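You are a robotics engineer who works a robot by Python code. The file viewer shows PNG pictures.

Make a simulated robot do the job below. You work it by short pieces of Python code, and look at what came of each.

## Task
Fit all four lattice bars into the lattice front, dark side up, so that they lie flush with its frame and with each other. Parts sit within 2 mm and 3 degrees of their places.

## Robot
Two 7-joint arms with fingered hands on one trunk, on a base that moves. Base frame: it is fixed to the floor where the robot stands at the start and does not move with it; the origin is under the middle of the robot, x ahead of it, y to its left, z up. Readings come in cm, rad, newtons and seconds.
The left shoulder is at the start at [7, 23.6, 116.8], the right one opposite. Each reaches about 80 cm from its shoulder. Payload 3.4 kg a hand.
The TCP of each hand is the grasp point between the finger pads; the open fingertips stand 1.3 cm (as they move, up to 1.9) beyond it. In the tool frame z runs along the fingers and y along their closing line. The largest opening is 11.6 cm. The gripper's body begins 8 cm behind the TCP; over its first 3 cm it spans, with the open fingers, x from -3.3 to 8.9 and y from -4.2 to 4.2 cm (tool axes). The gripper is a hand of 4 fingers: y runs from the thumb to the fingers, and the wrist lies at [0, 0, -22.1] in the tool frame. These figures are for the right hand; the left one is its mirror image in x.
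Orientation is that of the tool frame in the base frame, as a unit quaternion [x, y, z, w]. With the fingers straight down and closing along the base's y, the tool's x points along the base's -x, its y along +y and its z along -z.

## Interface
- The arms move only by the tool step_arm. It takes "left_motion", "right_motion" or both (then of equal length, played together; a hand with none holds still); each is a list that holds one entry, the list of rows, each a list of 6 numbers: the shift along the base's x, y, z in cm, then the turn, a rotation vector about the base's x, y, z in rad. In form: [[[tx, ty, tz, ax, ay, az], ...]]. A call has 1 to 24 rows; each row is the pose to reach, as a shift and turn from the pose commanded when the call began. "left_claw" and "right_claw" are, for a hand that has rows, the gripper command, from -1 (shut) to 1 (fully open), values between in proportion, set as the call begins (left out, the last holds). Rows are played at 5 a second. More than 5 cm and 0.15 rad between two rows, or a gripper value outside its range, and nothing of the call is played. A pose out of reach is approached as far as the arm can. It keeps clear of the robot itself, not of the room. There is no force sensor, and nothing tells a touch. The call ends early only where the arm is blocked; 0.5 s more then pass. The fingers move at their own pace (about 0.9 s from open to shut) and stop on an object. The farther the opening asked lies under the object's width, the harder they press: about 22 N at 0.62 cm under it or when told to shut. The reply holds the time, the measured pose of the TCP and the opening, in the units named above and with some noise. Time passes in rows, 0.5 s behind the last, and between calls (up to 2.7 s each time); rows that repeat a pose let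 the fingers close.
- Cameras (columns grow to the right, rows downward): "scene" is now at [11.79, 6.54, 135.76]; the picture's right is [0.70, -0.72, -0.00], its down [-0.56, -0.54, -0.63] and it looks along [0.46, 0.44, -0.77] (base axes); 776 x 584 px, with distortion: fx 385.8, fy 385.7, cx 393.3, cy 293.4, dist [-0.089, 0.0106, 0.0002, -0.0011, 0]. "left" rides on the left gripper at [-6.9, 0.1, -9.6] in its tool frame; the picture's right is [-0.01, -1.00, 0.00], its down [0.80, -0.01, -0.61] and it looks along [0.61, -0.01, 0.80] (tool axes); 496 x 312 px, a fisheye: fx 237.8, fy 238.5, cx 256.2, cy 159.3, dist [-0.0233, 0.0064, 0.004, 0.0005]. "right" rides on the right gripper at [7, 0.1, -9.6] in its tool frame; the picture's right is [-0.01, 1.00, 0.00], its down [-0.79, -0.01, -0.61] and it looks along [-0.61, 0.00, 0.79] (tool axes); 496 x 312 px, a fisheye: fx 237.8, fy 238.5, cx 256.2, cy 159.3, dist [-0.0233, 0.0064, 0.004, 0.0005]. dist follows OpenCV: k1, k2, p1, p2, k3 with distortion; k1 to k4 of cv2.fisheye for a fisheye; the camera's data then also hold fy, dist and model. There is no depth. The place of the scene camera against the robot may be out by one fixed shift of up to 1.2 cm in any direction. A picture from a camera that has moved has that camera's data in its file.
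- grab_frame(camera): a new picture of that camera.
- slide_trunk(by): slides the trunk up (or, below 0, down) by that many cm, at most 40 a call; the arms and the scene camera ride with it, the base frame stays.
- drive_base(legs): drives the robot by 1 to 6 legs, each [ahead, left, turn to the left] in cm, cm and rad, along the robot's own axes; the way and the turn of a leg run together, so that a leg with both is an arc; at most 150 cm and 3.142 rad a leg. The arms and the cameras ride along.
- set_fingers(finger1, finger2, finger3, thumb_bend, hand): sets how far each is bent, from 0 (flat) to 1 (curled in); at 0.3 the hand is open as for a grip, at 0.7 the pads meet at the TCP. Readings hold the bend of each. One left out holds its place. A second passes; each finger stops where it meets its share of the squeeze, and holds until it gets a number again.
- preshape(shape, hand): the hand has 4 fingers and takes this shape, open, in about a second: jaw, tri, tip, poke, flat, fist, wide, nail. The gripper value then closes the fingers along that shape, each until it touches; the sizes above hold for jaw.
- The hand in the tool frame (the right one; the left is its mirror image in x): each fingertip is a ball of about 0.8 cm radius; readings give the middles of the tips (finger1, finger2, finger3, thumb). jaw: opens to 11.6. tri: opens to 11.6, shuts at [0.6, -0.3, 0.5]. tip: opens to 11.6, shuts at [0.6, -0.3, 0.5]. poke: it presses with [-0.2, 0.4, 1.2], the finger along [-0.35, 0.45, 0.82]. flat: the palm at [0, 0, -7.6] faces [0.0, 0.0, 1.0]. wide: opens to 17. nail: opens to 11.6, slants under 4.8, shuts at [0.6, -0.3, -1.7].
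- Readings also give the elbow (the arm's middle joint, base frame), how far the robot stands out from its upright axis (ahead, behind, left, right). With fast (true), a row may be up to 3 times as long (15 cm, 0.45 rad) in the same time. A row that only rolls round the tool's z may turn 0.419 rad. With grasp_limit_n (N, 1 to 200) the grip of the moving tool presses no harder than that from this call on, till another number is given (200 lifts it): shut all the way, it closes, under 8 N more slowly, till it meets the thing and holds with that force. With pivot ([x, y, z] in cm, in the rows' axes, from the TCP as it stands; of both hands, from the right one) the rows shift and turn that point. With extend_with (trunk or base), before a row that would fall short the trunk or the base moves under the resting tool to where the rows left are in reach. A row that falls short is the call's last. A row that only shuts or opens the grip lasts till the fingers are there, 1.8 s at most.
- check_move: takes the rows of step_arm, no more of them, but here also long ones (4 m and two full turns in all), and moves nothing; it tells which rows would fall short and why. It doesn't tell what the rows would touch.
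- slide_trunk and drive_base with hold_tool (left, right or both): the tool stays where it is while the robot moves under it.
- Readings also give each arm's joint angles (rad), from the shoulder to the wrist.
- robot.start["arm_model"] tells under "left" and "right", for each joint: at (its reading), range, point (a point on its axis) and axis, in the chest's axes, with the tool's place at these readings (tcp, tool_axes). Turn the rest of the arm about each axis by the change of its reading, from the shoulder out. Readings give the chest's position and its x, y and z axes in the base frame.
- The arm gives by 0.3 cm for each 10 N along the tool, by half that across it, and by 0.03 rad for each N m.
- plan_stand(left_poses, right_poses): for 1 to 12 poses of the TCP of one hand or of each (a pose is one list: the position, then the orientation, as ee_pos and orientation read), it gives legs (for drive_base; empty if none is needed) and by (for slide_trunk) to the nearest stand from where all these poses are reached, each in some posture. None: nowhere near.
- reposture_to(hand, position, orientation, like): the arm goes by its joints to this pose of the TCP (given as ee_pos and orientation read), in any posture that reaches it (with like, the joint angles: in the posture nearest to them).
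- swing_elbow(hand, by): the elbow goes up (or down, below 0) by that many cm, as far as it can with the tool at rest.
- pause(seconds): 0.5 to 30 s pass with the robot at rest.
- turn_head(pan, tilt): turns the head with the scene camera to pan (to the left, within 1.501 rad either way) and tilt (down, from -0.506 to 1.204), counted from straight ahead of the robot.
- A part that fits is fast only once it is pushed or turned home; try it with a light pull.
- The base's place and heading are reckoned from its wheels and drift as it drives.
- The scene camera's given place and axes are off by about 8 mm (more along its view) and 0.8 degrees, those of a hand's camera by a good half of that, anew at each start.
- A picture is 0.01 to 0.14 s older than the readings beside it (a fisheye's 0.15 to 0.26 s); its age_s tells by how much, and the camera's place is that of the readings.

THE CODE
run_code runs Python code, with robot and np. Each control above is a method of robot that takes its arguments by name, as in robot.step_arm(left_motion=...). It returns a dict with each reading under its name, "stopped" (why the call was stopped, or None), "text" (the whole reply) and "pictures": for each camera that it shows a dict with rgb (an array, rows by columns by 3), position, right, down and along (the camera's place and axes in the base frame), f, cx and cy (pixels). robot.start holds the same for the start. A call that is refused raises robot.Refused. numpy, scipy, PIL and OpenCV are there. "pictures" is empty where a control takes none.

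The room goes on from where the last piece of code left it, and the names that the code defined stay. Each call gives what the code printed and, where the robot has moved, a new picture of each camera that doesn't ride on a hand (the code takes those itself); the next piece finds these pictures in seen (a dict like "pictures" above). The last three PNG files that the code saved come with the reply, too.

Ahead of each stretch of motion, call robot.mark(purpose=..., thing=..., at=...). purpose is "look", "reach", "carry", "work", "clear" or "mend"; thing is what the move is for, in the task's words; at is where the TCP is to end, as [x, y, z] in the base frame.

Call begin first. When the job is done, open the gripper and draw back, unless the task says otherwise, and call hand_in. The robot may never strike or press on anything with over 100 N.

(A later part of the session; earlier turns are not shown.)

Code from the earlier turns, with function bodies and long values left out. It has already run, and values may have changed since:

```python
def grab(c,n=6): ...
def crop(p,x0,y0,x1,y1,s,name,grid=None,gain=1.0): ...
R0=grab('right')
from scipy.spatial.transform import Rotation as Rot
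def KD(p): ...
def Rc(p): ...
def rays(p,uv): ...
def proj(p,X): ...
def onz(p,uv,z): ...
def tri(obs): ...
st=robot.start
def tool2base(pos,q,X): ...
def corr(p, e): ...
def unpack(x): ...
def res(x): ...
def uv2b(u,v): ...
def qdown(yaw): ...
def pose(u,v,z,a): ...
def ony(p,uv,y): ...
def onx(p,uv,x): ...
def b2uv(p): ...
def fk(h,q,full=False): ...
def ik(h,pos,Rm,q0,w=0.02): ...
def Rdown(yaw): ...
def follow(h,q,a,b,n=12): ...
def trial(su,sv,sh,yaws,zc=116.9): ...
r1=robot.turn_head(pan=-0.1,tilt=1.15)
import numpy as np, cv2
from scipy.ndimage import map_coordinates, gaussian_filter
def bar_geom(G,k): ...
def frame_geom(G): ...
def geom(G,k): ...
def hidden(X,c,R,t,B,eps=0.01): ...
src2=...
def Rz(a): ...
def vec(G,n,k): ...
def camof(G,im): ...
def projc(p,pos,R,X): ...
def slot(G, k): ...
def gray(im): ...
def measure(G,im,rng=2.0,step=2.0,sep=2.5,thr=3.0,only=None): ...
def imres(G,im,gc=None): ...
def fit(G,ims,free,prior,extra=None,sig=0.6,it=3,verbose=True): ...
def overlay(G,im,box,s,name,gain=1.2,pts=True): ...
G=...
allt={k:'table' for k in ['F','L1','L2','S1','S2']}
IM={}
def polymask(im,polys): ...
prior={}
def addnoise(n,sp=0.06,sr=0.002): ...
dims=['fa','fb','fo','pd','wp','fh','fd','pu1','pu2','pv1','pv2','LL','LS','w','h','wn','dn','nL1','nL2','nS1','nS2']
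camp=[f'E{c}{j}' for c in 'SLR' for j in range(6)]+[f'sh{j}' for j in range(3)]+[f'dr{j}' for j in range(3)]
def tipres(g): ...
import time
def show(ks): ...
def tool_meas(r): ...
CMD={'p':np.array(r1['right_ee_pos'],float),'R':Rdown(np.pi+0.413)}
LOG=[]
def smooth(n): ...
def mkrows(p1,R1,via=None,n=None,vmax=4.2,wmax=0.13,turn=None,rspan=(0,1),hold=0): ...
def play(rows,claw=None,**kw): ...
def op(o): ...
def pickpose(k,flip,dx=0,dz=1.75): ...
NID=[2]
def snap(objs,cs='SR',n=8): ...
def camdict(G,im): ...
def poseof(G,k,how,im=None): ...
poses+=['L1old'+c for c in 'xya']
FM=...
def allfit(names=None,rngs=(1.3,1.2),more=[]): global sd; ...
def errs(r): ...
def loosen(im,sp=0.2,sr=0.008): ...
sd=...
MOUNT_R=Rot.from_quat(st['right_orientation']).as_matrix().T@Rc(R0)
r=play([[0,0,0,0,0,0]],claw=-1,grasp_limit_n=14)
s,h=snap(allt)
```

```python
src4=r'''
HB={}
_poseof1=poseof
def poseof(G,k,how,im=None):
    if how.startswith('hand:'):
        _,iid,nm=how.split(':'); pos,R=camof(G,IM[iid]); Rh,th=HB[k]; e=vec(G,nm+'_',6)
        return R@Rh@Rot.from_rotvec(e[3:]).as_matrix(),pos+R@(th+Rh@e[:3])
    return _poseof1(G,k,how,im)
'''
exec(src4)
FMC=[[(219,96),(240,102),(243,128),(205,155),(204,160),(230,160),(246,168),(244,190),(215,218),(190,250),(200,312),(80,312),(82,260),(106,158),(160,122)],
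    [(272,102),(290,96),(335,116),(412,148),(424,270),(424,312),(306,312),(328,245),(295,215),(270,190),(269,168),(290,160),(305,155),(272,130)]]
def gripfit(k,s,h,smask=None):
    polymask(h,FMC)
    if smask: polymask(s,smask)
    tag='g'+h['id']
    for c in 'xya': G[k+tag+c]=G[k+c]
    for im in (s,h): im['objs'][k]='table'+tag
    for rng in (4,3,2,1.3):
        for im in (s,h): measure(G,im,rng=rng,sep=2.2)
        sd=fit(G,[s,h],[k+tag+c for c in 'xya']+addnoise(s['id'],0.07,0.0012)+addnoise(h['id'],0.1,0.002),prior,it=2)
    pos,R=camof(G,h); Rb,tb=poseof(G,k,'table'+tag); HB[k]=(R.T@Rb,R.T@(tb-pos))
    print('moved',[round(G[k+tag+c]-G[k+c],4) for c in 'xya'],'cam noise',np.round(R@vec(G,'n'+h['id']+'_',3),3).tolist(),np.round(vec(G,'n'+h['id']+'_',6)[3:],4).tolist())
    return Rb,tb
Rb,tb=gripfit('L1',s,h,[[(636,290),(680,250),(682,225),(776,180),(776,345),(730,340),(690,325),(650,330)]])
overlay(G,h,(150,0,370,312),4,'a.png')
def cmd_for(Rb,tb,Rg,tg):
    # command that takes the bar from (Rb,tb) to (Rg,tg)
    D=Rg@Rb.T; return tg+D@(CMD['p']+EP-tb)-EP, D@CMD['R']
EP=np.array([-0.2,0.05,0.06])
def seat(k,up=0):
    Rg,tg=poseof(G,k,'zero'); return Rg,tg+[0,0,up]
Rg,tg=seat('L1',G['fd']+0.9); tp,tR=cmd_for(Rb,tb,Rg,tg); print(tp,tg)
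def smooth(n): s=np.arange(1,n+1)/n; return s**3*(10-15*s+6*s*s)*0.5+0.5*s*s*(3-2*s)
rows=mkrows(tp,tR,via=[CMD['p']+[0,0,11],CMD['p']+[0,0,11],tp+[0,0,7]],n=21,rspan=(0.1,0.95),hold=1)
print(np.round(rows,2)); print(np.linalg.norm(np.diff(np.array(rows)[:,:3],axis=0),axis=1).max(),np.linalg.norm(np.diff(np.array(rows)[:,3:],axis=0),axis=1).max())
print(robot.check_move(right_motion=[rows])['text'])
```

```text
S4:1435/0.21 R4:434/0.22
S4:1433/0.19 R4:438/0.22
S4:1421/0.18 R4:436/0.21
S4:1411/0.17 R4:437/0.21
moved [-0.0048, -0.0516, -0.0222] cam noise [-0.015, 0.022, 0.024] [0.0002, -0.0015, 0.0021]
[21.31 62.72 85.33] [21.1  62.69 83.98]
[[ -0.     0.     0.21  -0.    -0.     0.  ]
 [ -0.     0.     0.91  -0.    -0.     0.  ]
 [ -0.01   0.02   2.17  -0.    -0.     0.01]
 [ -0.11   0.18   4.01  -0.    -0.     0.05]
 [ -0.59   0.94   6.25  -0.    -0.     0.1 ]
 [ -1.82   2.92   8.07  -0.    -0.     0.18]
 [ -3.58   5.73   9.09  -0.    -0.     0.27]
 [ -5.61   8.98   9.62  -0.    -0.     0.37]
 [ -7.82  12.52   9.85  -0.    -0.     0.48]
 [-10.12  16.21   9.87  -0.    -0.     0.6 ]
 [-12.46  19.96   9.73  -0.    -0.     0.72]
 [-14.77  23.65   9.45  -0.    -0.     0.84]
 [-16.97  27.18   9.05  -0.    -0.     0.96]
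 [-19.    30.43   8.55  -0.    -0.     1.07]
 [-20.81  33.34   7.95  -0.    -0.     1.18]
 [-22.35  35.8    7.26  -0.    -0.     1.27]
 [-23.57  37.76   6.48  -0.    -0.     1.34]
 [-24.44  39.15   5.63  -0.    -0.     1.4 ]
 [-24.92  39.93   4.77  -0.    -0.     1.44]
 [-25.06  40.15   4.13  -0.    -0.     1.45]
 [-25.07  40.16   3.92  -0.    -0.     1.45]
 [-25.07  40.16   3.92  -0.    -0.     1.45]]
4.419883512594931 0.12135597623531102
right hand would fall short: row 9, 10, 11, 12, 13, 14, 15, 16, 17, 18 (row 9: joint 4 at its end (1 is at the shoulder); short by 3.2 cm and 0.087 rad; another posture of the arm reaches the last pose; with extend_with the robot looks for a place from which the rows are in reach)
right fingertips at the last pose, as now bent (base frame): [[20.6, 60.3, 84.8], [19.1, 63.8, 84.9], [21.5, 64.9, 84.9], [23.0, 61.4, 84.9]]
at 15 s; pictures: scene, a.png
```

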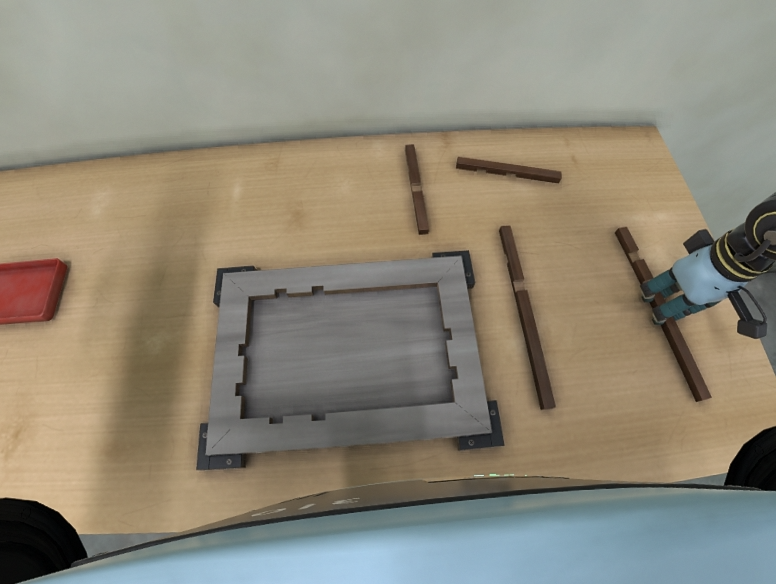

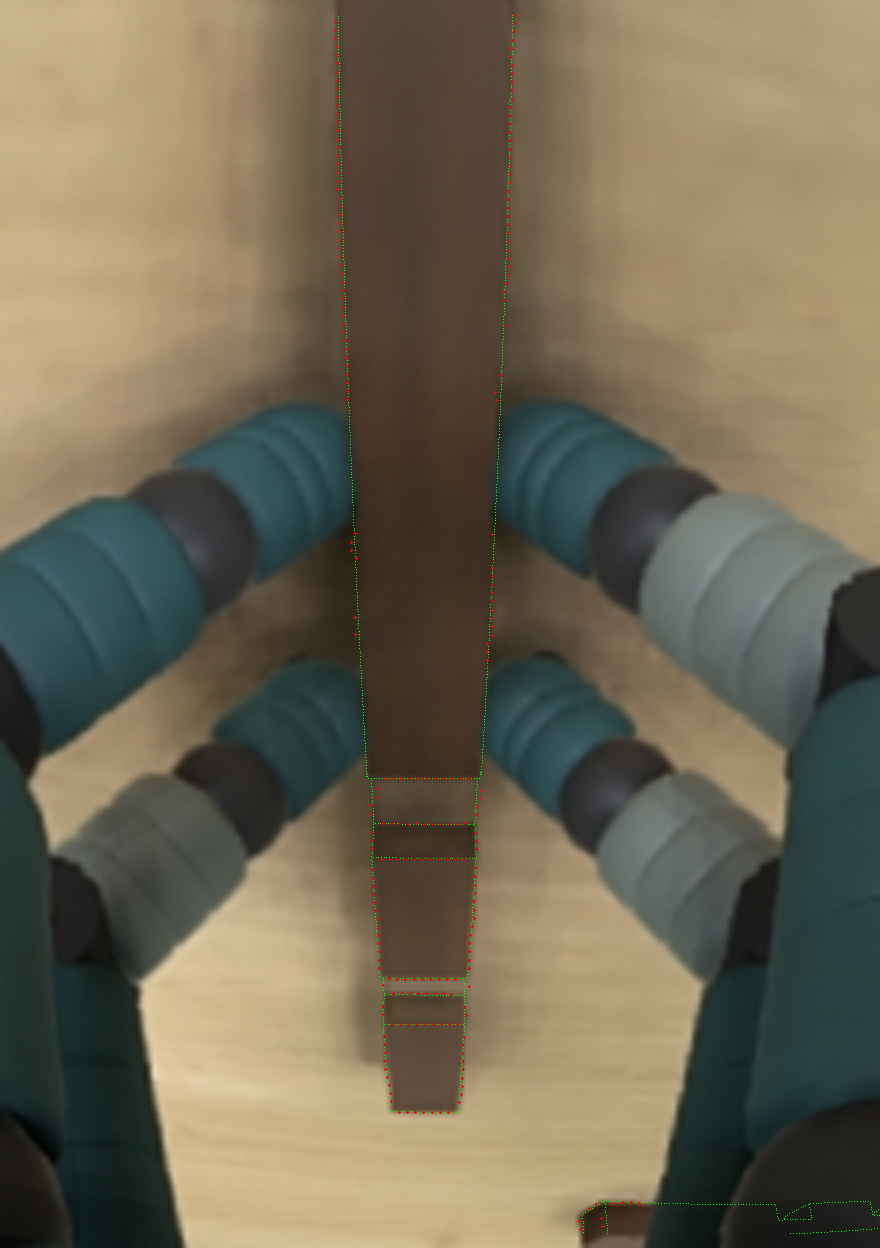

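```python
def W(u,v,z): return np.r_[uv2b(u,v),z]
p0=CMD['p']
for bow in (60,66):
    rows=mkrows(tp,tR,via=[p0+[0,0,9],W(bow,8,91),W(bow,30,90),tp+[0,0,6]],n=22,rspan=(0.1,0.95),hold=1)
    A=np.array(rows); print(np.c_[b2uv(A[:,:3]+p0),A[:,2]+p0[2]].round(1).tolist()); print(np.linalg.norm(np.diff(A[:,:3],axis=0),axis=1).max())
    t=robot.check_move(right_motion=[rows])['text']; print(t)
    if t.startswith('every'): break
```

```text
[[51.5, 2.6, 81.6], [51.5, 2.7, 82.2], [51.7, 2.8, 83.4], [52.1, 3.2, 85.0], [53.0, 4.4, 86.7], [54.1, 6.5, 88.1], [55.0, 9.4, 89.0], [55.6, 13.0, 89.6], [55.8, 16.9, 90.0], [55.5, 21.1, 90.2], [54.8, 25.3, 90.2], [53.8, 29.4, 90.1], [52.5, 33.4, 90.0], [51.1, 37.1, 89.8], [49.6, 40.4, 89.4], [48.1, 43.3, 89.0], [46.7, 45.6, 88.5], [45.6, 47.4, 87.8], [44.7, 48.6, 87.0], [44.2, 49.3, 86.1], [44.1, 49.4, 85.5], [44.1, 49.4, 85.3], [44.1, 49.4, 85.3]]
4.282950573646506
every row is in reach
right fingertips at the last pose, as now bent (base frame): [[20.6, 60.3, 84.8], [19.1, 63.8, 84.9], [21.5, 64.9, 84.9], [23.0, 61.4, 84.9]]
at 15 s; pictures: scene
```

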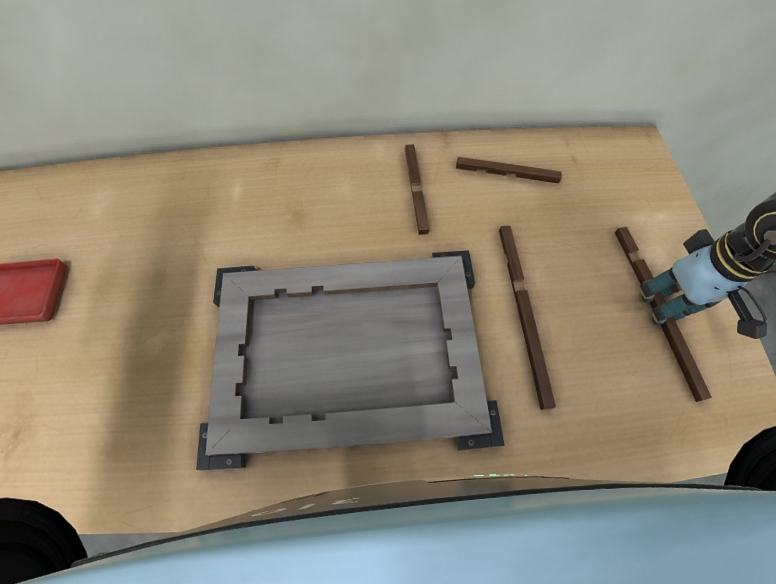

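```python
robot.mark(purpose='carry',thing='long lattice bar with both notches up',at=[float(tp[0]),float(tp[1]),float(tp[2]-2.3)])
r=play(rows); print(r['right_fingertips'],r['right_joint angles'])
def snaph(objs,k,cs='SR'):
    iid=f'R{NID[0]}'; o=dict(objs); o[k]=f'hand:{iid}:h{iid}'; return snap(o,cs)
s,h,l=snaph(allt,'L1','SRL')
overlay(G,h,(0,0,496,312),3,'a.png'); overlay(G,s,(180,230,540,480),4,'b.png'); overlay(G,l,(330,0,496,180),6,'c.png')
```

```text
t 20.1 stopped None pos [21.06 62.72 85.29] err [-0.25 -0.   -0.04] rot err [-0.0028, 0.0007, -0.0043] grip 1.16
[[1.91, 1.32, 0.44], [-1.88, 1.36, 0.41], [-1.82, -1.33, 0.3], [1.94, -1.26, 0.45]] [1.595, 0.031, -1.883, 2.053, -1.702, 1.279, 2.023]
at 20 s; pictures: scene, a.png, b.png, c.png
```

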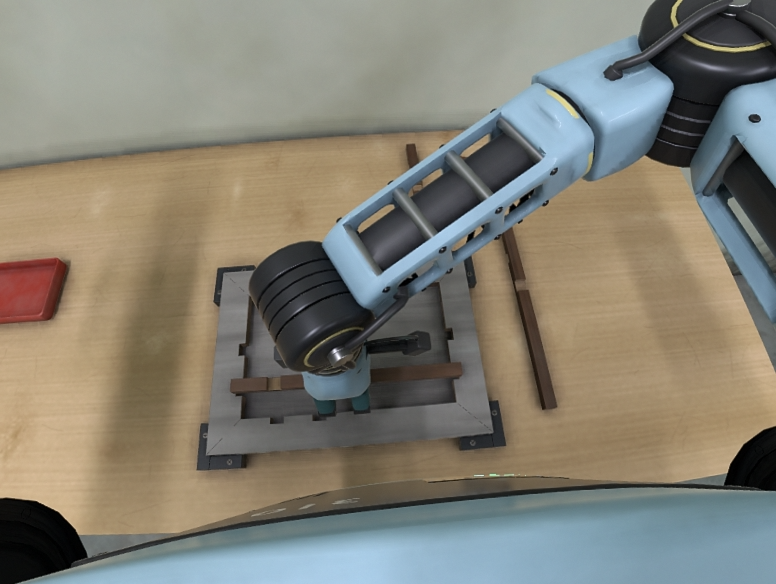

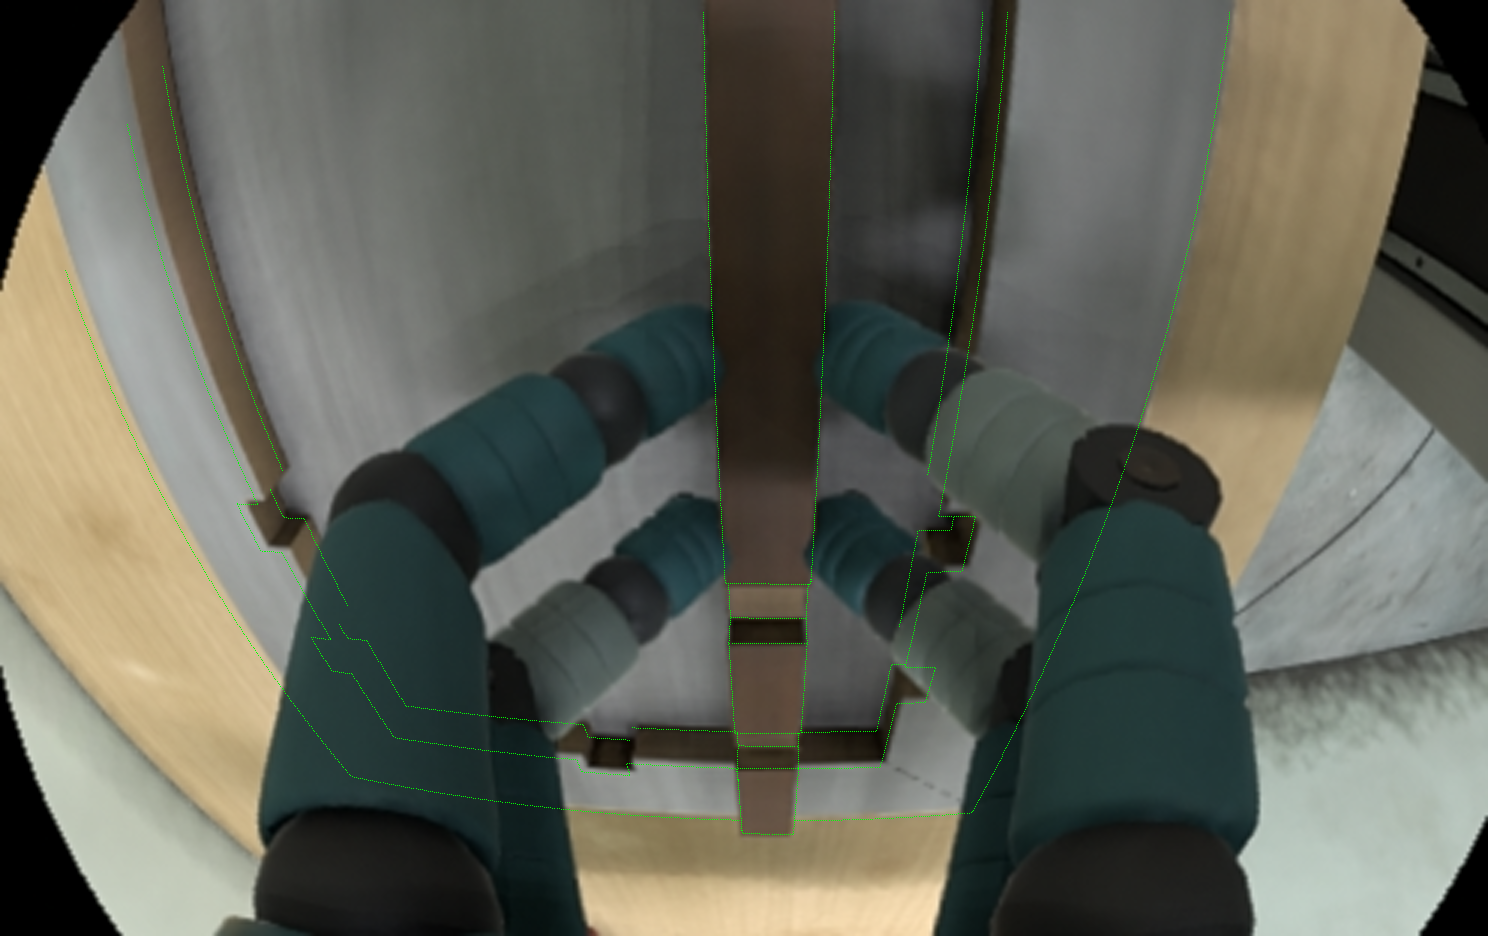

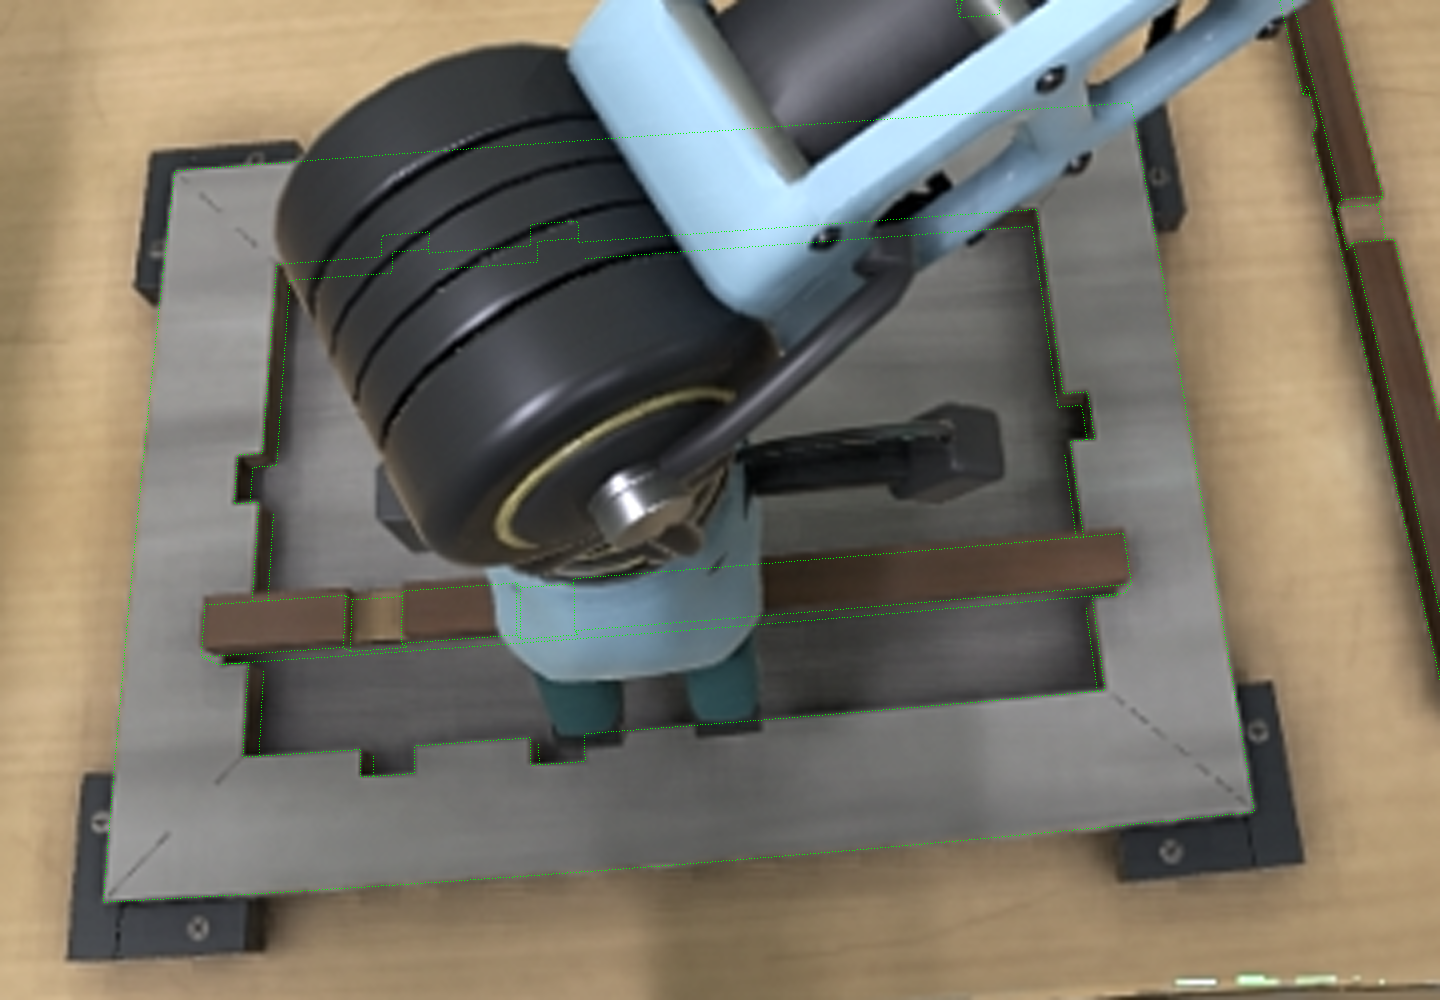

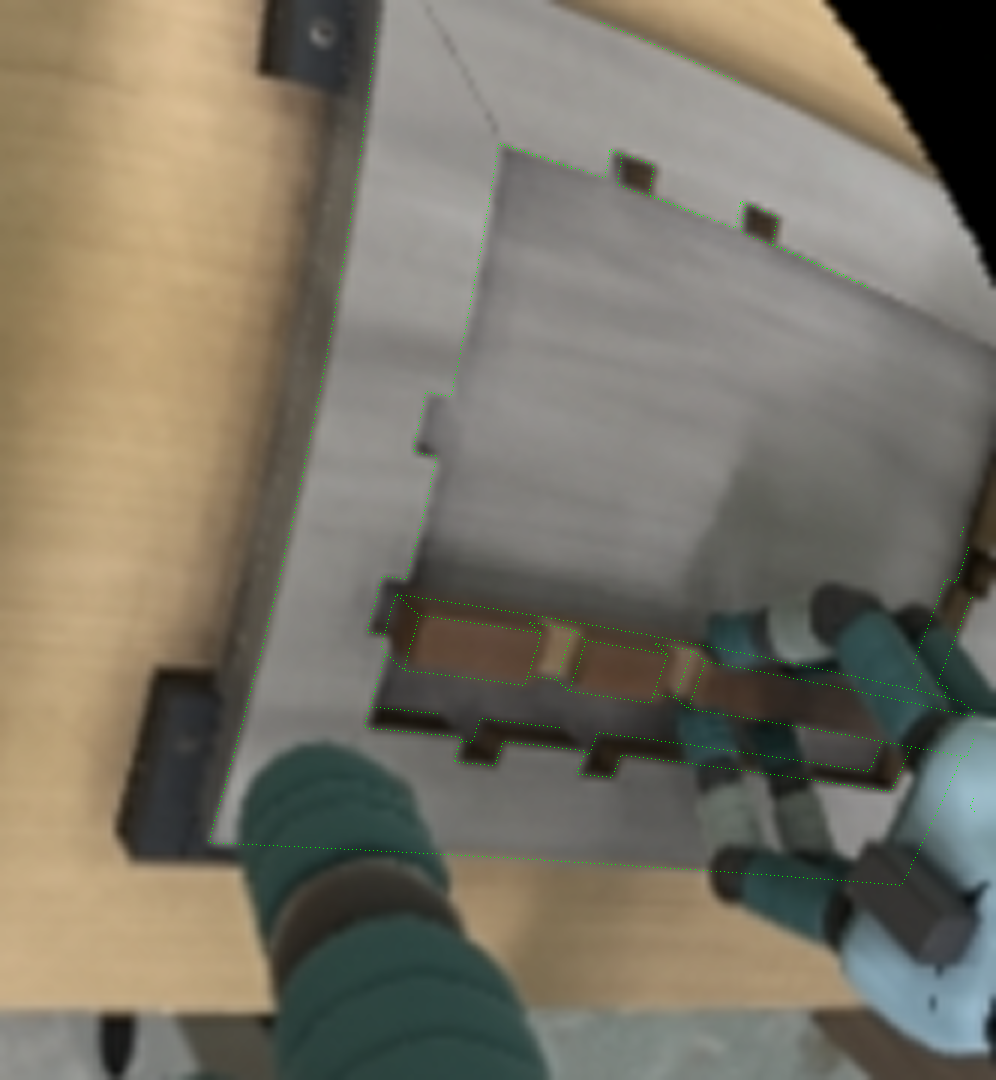

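```python
def capmask(im,r,half=1.5):
    p,R=tool_meas(r); T=lambda x:p+R@np.array(x,float); el=np.array(r['right_elbow'])
    caps=[(el,T([0,0,-22.1]),6.5),(T([0,0,-22.1]),T([0,0,-23]),7.8),(T([0,0,-19]),T([0,0,-10]),5.3),(T([3,0,-14]),T([8,0,-10.8]),2.9),(T([-4,0,-12]),T([-4,0,-8]),2.8),(el,el+[0,0,.1],9)]
    for sx in (-1.9,1.9):
        for sy in (-1,1): caps+=[(T([sx,sy*3,-8]),T([sx,sy*(half+2.7),-3]),1.5),(T([sx,sy*(half+2.7),-3]),T([sx,sy*half,0.4]),1.15)]
    q=camdict(G,im); H,Wd=im['p']['rgb'].shape[:2]; key=im['cam']
    if key not in RAY:
        yy,xx=np.mgrid[0:H,0:Wd]; RAY[key]=rays(q,np.c_[xx.ravel(),yy.ravel()])@Rc(q)
    d=RAY[key]@Rc(q).T; m=np.zeros(len(d),bool)
    for a,b,rad in caps:
        for t in np.linspace(0,1,max(2,int(np.linalg.norm(b-a)/(rad*0.4))+2)):
            c=a+(b-a)*t-q['position']; n=np.linalg.norm(c)
            if n>rad: m|=d@c>np.sqrt(n*n-rad*rad)
    im['mask']=m.reshape(H,Wd)
    if key=='L':
        t={'p':im['p']}; polymask(t,[[(115,118),(140,120),(140,170),(158,175),(158,312),(60,312),(65,180)],[(365,120),(400,120),(440,200),(440,312),(348,312),(348,175),(365,175)]]); im['mask']|=t['mask']
RAY={}
FMC=[[(219,96),(244,102),(247,130),(205,157),(204,160),(230,160),(249,168),(247,190),(217,218),(192,250),(202,312),(80,312),(82,260),(106,158),(160,120)],
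    [(268,102),(290,96),(335,114),(412,146),(424,270),(424,312),(304,312),(326,245),(295,215),(265,190),(265,168),(290,160),(303,155),(268,130)]]
def offs(k,how):
    Rb,tb=poseof(G,k,how); Rg,tg=seat(k); return Rg.T@(tb-tg),Rot.from_matrix(Rg.T@Rb).as_rotvec(),Rb,tb
def report(k,how):
    d,a,Rb,tb=offs(k,how); L=(G['LL'] if k[0]=='L' else G['LS'])/2
    print(f'{k}: along {d[0]*10:.2f} side {d[1]*10:.2f} up {d[2]*10:.2f} mm; roll,pitch,yaw {np.round(a*1000,1)} mrad; notched end side {10*(d[1]+a[2]*L):.2f} up {10*(d[2]-a[1]*L):.2f}; other end side {10*(d[1]-a[2]*L):.2f} up {10*(d[2]+a[1]*L):.2f}')
    return Rb,tb
def holdfit(k,ims,r,rngs=(4,3,2,1.3,1.2),hp=(0.15,0.1,0.1,0.02,0.02,0.02)):
    global sd
    h=[i for i in ims if i['cam']=='R'][0]; fr=[]
    for im in ims:
        if im['cam']=='R': polymask(im,FMC); fr+=addnoise(im['id'],0.15,0.004)
        else: capmask(im,r); fr+=addnoise(im['id'],0.08,0.0015)
    hk=[f"h{h['id']}_{j}" for j in range(6)]
    for j,n in enumerate(hk): prior[n]=(0,hp[j])
    for i,rng in enumerate(rngs):
        for im in ims: measure(G,im,rng=rng,sep=2.2)
        sd=fit(G,ims,fr+hk,prior,it=2,verbose=i==len(rngs)-1)
    print('in-hand shift',np.round(vec(G,'h'+h['id']+'_',6),4).tolist(),'sd',[round(float(sd[n]),4) for n in hk])
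    return report(k,h['objs'][k])
Rb,tb=holdfit('L1',[s,h,l],r)
for n in (s,h,l): print(n['id'],np.round(Rc(n['p'])@vec(G,'n'+n['id']+'_',3),3).tolist(),np.round(vec(G,'n'+n['id']+'_',6)[3:],4).tolist())
overlay(G,h,(0,0,496,312),3,'a.png'); overlay(G,s,(200,320,500,460),5,'b.png'); overlay(G,l,(330,0,496,180),6,'c.png')
```

```text
S5:411/0.17 R5:718/0.22 L5:211/0.16
in-hand shift [-0.0221, -0.0168, 0.0274, -0.0048, -0.0048, -0.0037] sd [0.0276, 0.0168, 0.0265, 0.0135, 0.0021, 0.0007]
L1: along -0.94 side -0.67 up 22.93 mm; roll,pitch,yaw [-6.  -4.2 -1. ] mrad; notched end side -0.81 up 23.53; other end side -0.52 up 22.34
S5 [-0.004, 0.0, -0.01] [0.0002, -0.0002, -0.0002]
R5 [0.163, 0.091, 0.161] [0.0002, -0.0004, -0.001]
L5 [-0.003, 0.038, -0.03] [-0.0002, -0.0005, -0.0007]
at 20 s; pictures: a.png, b.png, c.png
```

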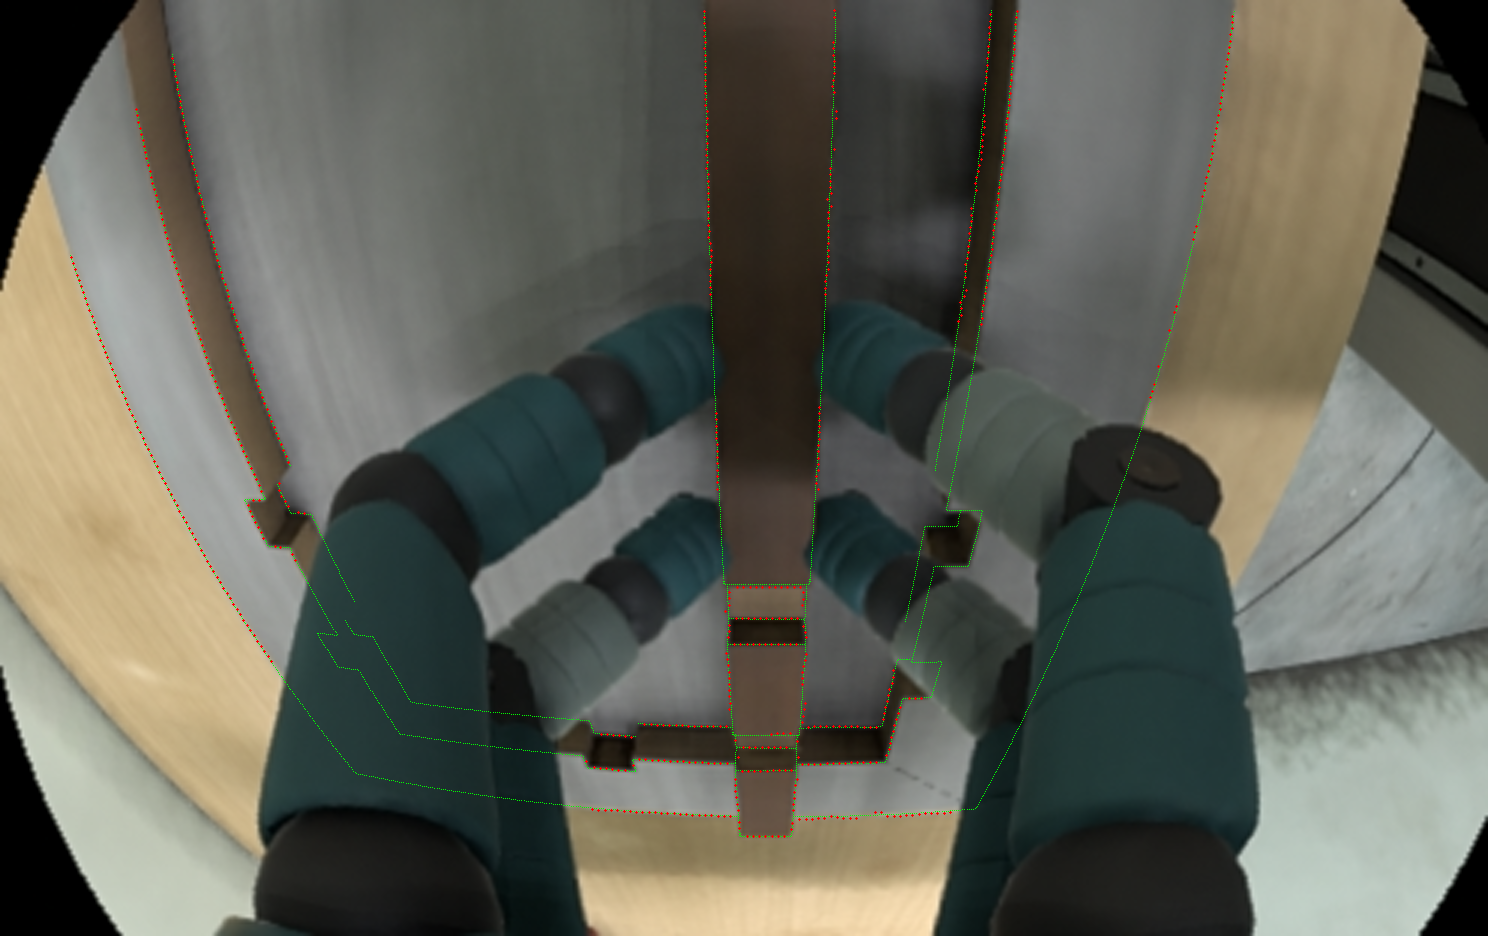

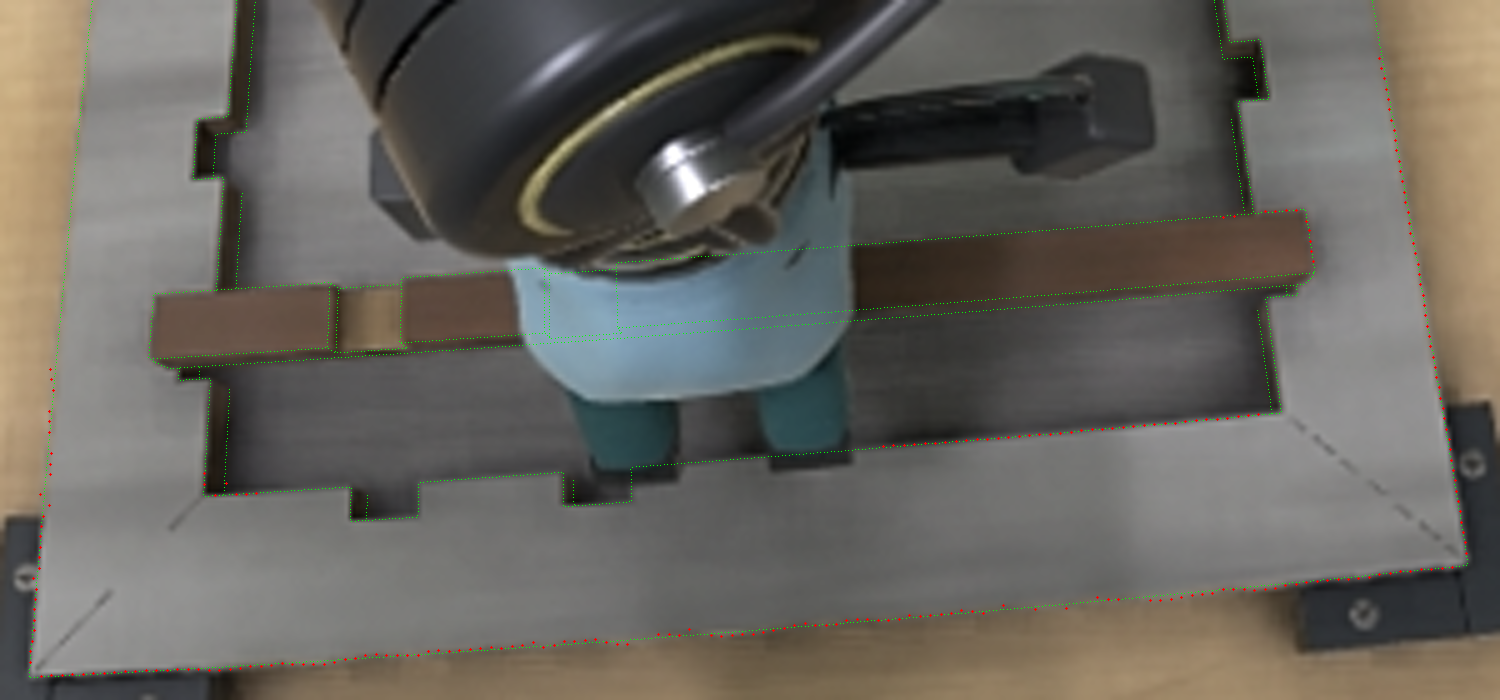

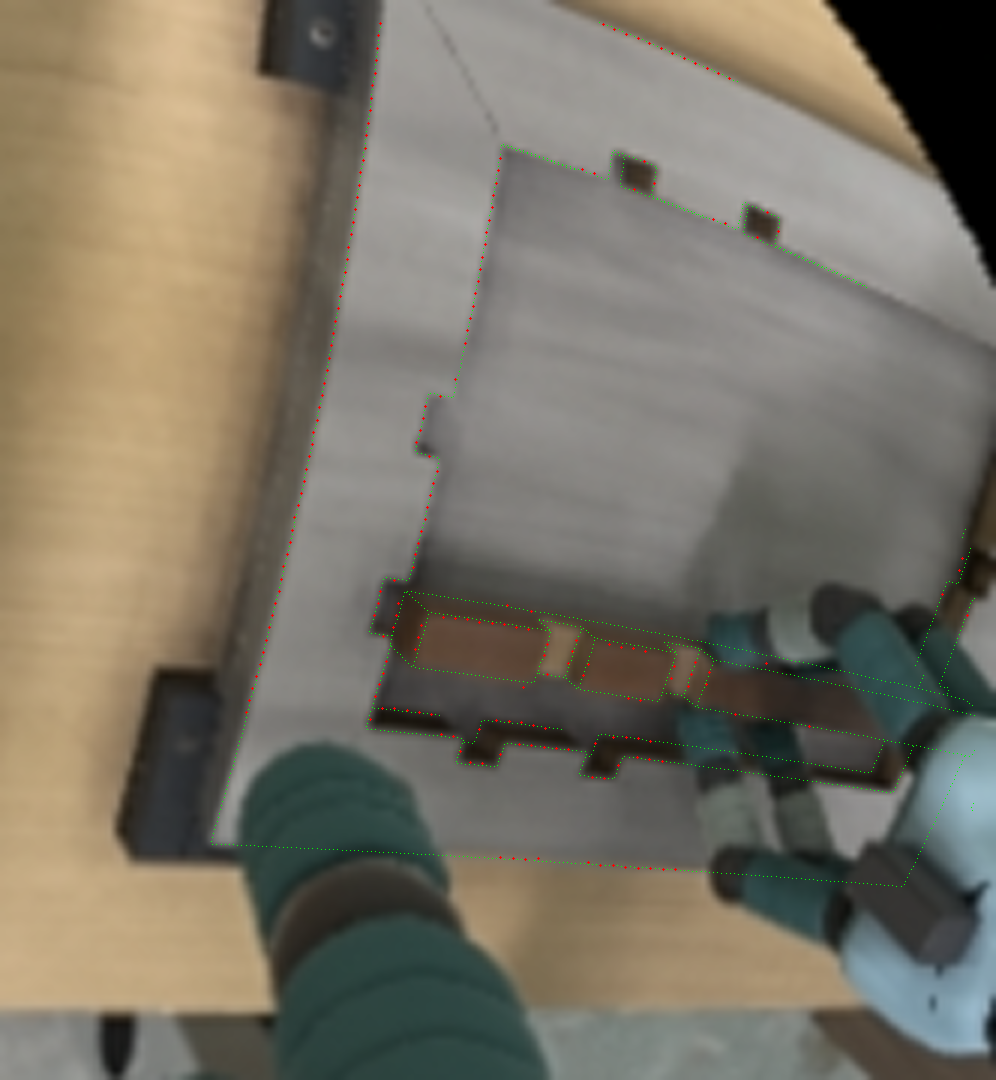

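```python
import inspect
src2b=src2[src2.index('def measure'):src2.index('def imres')]
src2b=src2b.replace("g=gray(im); H,W=g.shape","g=gray(im); H,W=g.shape[1:]")
src2b=src2b.replace("prof=prof+map_coordinates(g,[q[...,1],q[...,0]],order=3,mode='nearest')/3","prof=prof+np.stack([map_coordinates(c,[q[...,1],q[...,0]],order=3,mode='nearest',prefilter=False) for c in g],-1)/3")
src2b=src2b.replace("gr=(prof[:,4:]-prof[:,:-4]); oo=o[2:-2]; ag=np.abs(gr)","g3=(prof[:,4:]-prof[:,:-4]); gr=g3[...,0]; oo=o[2:-2]; ag=np.linalg.norm(g3,axis=-1)")
exec(src2b)
from scipy.ndimage import spline_filter
def gray(im):
    if 'g3' not in im:
        a=im['p']['rgb']; ch=[a@np.array([.3,.55,.15]),(a[...,0]-a[...,2])*0.5,(a[...,0]+a[...,2]-2*a[...,1])*0.25]
        im['g3']=np.array([spline_filter(gaussian_filter(c,0.5)) for c in ch])
    return im['g3']
def capmask(im,r,half=1.5):
    p,R=tool_meas(r); T=lambda x:p+R@np.array(x,float); el=np.array(r['right_elbow'])
    caps=[(el,T([0,0,-22.1]),4.6),(T([0,0,-22.1]),T([0,0,-23]),5.4),(T([0,0,-19]),T([0,0,-10]),4.4),(T([3,0,-13.5]),T([8,0,-10.8]),2.3),(T([-4,0,-12]),T([-4,0,-8]),2.2),(el,el+[0,0,.1],8)]
    for sx in (-1.9,1.9):
        for sy in (-1,1): caps+=[(T([sx,sy*2.6,-9]),T([sx,sy*(half+2.7),-3]),1.5),(T([sx,sy*(half+2.7),-3]),T([sx,sy*half,0.4]),1.15)]
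    q=camdict(G,im); H,Wd=im['p']['rgb'].shape[:2]; key=im['cam']
    if key not in RAY:
        yy,xx=np.mgrid[0:H,0:Wd]; RAY[key]=rays(q,np.c_[xx.ravel(),yy.ravel()])@Rc(q)
    d=RAY[key]@Rc(q).T; m=np.zeros(len(d),bool)
    for a,b,rad in caps:
        for t in np.linspace(0,1,max(2,int(np.linalg.norm(b-a)/(rad*0.4))+2)):
            c=a+(b-a)*t-q['position']; n=np.linalg.norm(c)
            if n>rad: m|=d@c>np.sqrt(n*n-rad*rad)
    im['mask']=m.reshape(H,Wd)
    if key=='L':
        t={'p':im['p']}; polymask(t,[[(115,118),(140,120),(140,170),(158,175),(158,312),(60,312),(65,180)],[(365,120),(400,120),(440,200),(440,312),(348,312),(348,175),(365,175)]]); im['mask']|=t['mask']
Rb,tb=holdfit('L1',[s,h,l],r,rngs=(2,1.5,1.2))
MORE=['L1gR4'+c for c in 'xya']+[f'hR5_{j}' for j in range(6)]
loosen(IM['R5'],0.12,0.002)
t0=time.time(); allfit(more=MORE); print(time.time()-t0)
show(dims);show(poses);show(camp);show(['biasS','biasL','biasR'])
report('L1',h['objs']['L1'])
m=s['mask']; a=s['p']['rgb'].copy(); a[m]=a[m]*0.6+[0,0,90]; crop({'rgb':a},180,200,540,480,3,'c.png')
overlay(G,s,(200,320,500,460),5,'b.png')
```

```text
S5:613/0.18 R5:759/0.21 L5:238/0.16
in-hand shift [-0.0205, -0.0138, 0.0253, -0.0032, -0.0049, -0.0035] sd [0.0259, 0.0165, 0.0246, 0.0134, 0.002, 0.0007]
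L1: along -1.02 side -0.62 up 22.94 mm; roll,pitch,yaw [-4.2 -4.4 -0.7] mrad; notched end side -0.72 up 23.56; other end side -0.53 up 22.32
S0:899/0.12 L0:435/0.15 R0:237/0.16 S1:1504/0.14 L1:262/0.14 R1:208/0.19 S2:1504/0.14 R2:439/0.12 S3:1431/0.15 R3:479/0.19 S4:1426/0.17 R4:439/0.22 S5:613/0.18 R5:761/0.20 L5:238/0.16
S0:897/0.12 L0:435/0.15 R0:235/0.17 S1:1501/0.14 L1:263/0.15 R1:208/0.19 S2:1501/0.14 R2:439/0.12 S3:1432/0.15 R3:477/0.19 S4:1428/0.17 R4:442/0.22 S5:614/0.18 R5:759/0.20 L5:236/0.16
15.441138505935669
fa=8.293±0.013, fb=13.277±0.020, fo=4.019±0.007, pd=0.822±0.007, wp=1.649±0.017, fh=3.023±0.017, fd=1.384±0.010, pu1=-4.580±0.016, pu2=0.615±0.015, pv1=8.786±0.020, pv2=3.573±0.020, LL=28.156±0.046, LS=18.153±0.050, w=1.582±0.004, h=1.295±0.009, wn=1.750±0.016, dn=0.701±0.010, nL1=8.869±0.026, nL2=3.649±0.021, nS1=4.650±0.500, nS2=-0.556±0.031
zt=80.033±0.078, Fx=25.265±0.068, Fy=64.430±0.064, Fa=0.405±0.002, L1x=46.103±0.095, L1y=22.574±0.089, L1a=0.549±0.002, L2x=39.182±0.078, L2y=42.404±0.072, L2a=0.414±0.002, S1x=55.396±0.083, S1y=63.806±0.077, S1a=0.429±0.002, S2x=64.347±0.091, S2y=49.717±0.092, S2a=1.730±0.002, L1oldx=51.528±0.101, L1oldy=20.483±0.094, L1olda=0.752±0.002
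ES0=-1.409±0.192, ES1=-0.754±0.286, ES2=2.116±0.442, ES3=0.006±0.001, ES4=-0.001±0.001, ES5=-0.010±0.001, EL0=0.300±0.079, EL1=-0.919±0.080, EL2=0.426±0.084, EL3=0.002±0.002, EL4=0.001±0.001, EL5=-0.002±0.002, ER0=0.233±0.065, ER1=-0.127±0.066, ER2=0.417±0.076, ER3=-0.002±0.001, ER4=-0.011±0.001, ER5=0.002±0.001, sh0=-0.004±0.138, sh1=0.179±0.195, sh2=-0.241±0.505, dr0=0.487±0.104, dr1=0.054±0.091, dr2=0.006±0.001
biasS=0.040±0.015, biasL=0.042±0.026, biasR=0.062±0.027
L1: along -1.02 side -0.66 up 22.94 mm; roll,pitch,yaw [-5.  -4.9 -0.7] mrad; notched end side -0.76 up 23.62; other end side -0.56 up 22.25
at 20 s; pictures: c.png, b.png
```

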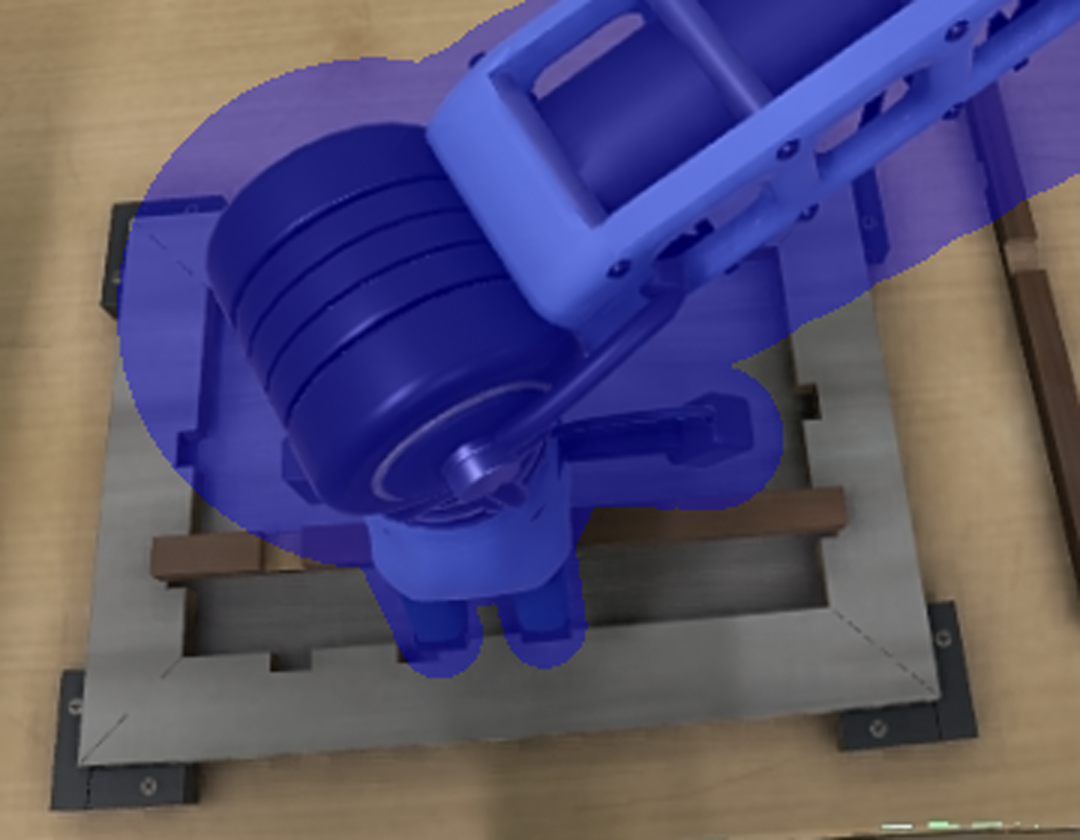

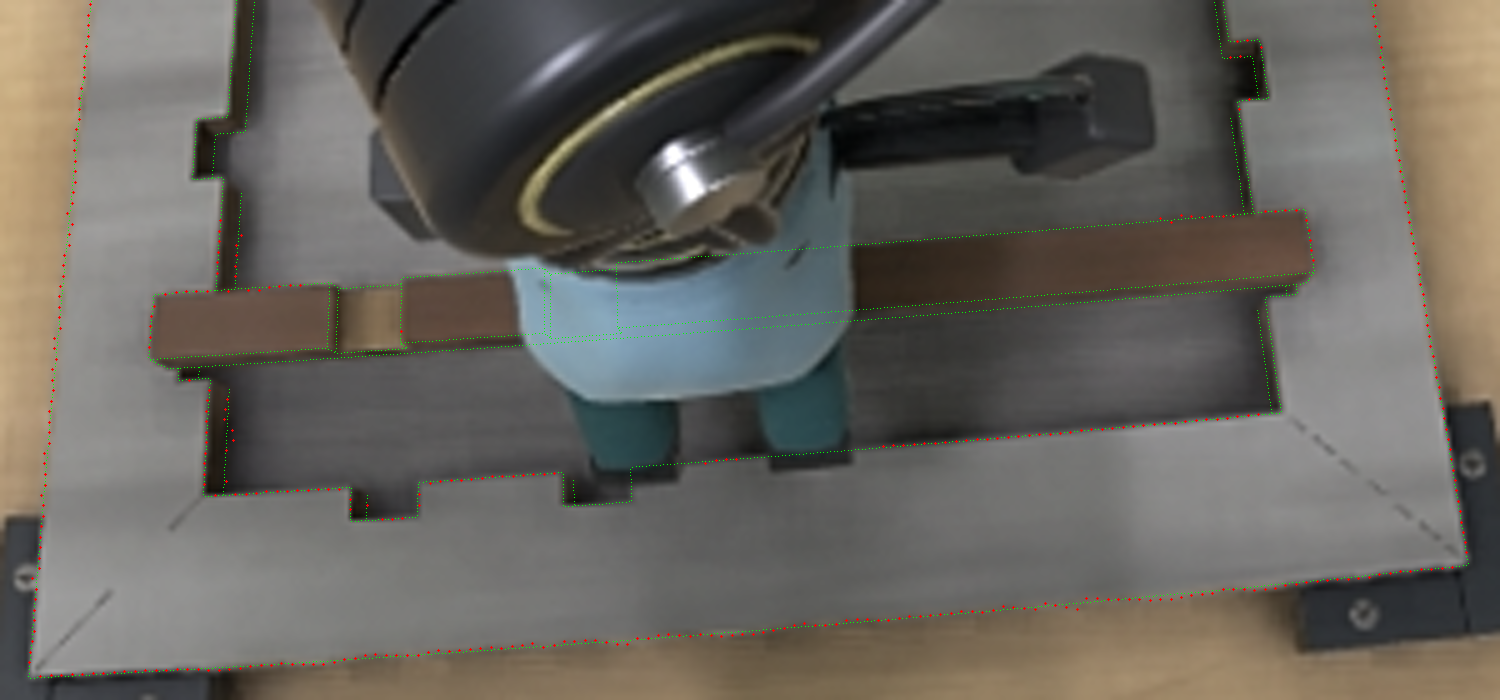

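```python
Rb,tb=report('L1',h['objs']['L1'])
def goseat(k,Rb,tb,up,n=3,hold=1,roll=0.5,extra=(0,0,0),**kw):
    Rg,tg=seat(k,up); a=Rot.from_matrix(Rg.T@Rb).as_rotvec()
    tg=tg+Rg@[extra[0],extra[1],0]
    Rg=Rg@Rot.from_rotvec([a[0]*(1-roll),0,extra[2]]).as_matrix()
    tp,tR=cmd_for(Rb,tb,Rg,tg); print('step mm',10*(seat(k)[0].T@(tp-CMD['p'])))
    return play(mkrows(tp,tR,n=n,hold=hold),**kw)
def look(k,objs,r,cs='SRL',**kw):
    ims=snaph(objs,k,cs); h=[i for i in ims if i['cam']=='R'][0]
    Rb,tb=holdfit(k,ims,r,**kw)
    return ims,Rb,tb
def rebase(k,h):
    pos,R=camof(G,h); Rb,tb=poseof(G,k,h['objs'][k]); return (R.T@Rb,R.T@(tb-pos))
r=goseat('L1',Rb,tb,G['fd']+0.25)
ims,Rb,tb=look('L1',allt,r); s,h,l=ims
overlay(G,h,(0,0,496,312),3,'a.png'); overlay(G,s,(200,320,500,460),5,'b.png')
```

```text
L1: along -1.02 side -0.66 up 22.94 mm; roll,pitch,yaw [-5.  -4.9 -0.7] mrad; notched end side -0.76 up 23.62; other end side -0.56 up 22.25
step mm [ 1.09  0.62 -6.61]
t 21.0 stopped None pos [21.08 62.58 84.8 ] err [-0.13 -0.22  0.13] rot err [-0.0056, -0.0015, -0.0022] grip 1.16
S6:633/0.18 R6:768/0.21 L6:227/0.14
in-hand shift [-0.0061, -0.0192, 0.0166, -0.0055, -0.0053, -0.0035] sd [0.0279, 0.0164, 0.0275, 0.0132, 0.0021, 0.0007]
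L1: along -1.81 side 0.31 up 17.76 mm; roll,pitch,yaw [-4.4  4.8 -0.9] mrad; notched end side 0.18 up 17.08; other end side 0.44 up 18.44
at 21 s; pictures: scene, a.png, b.png
```

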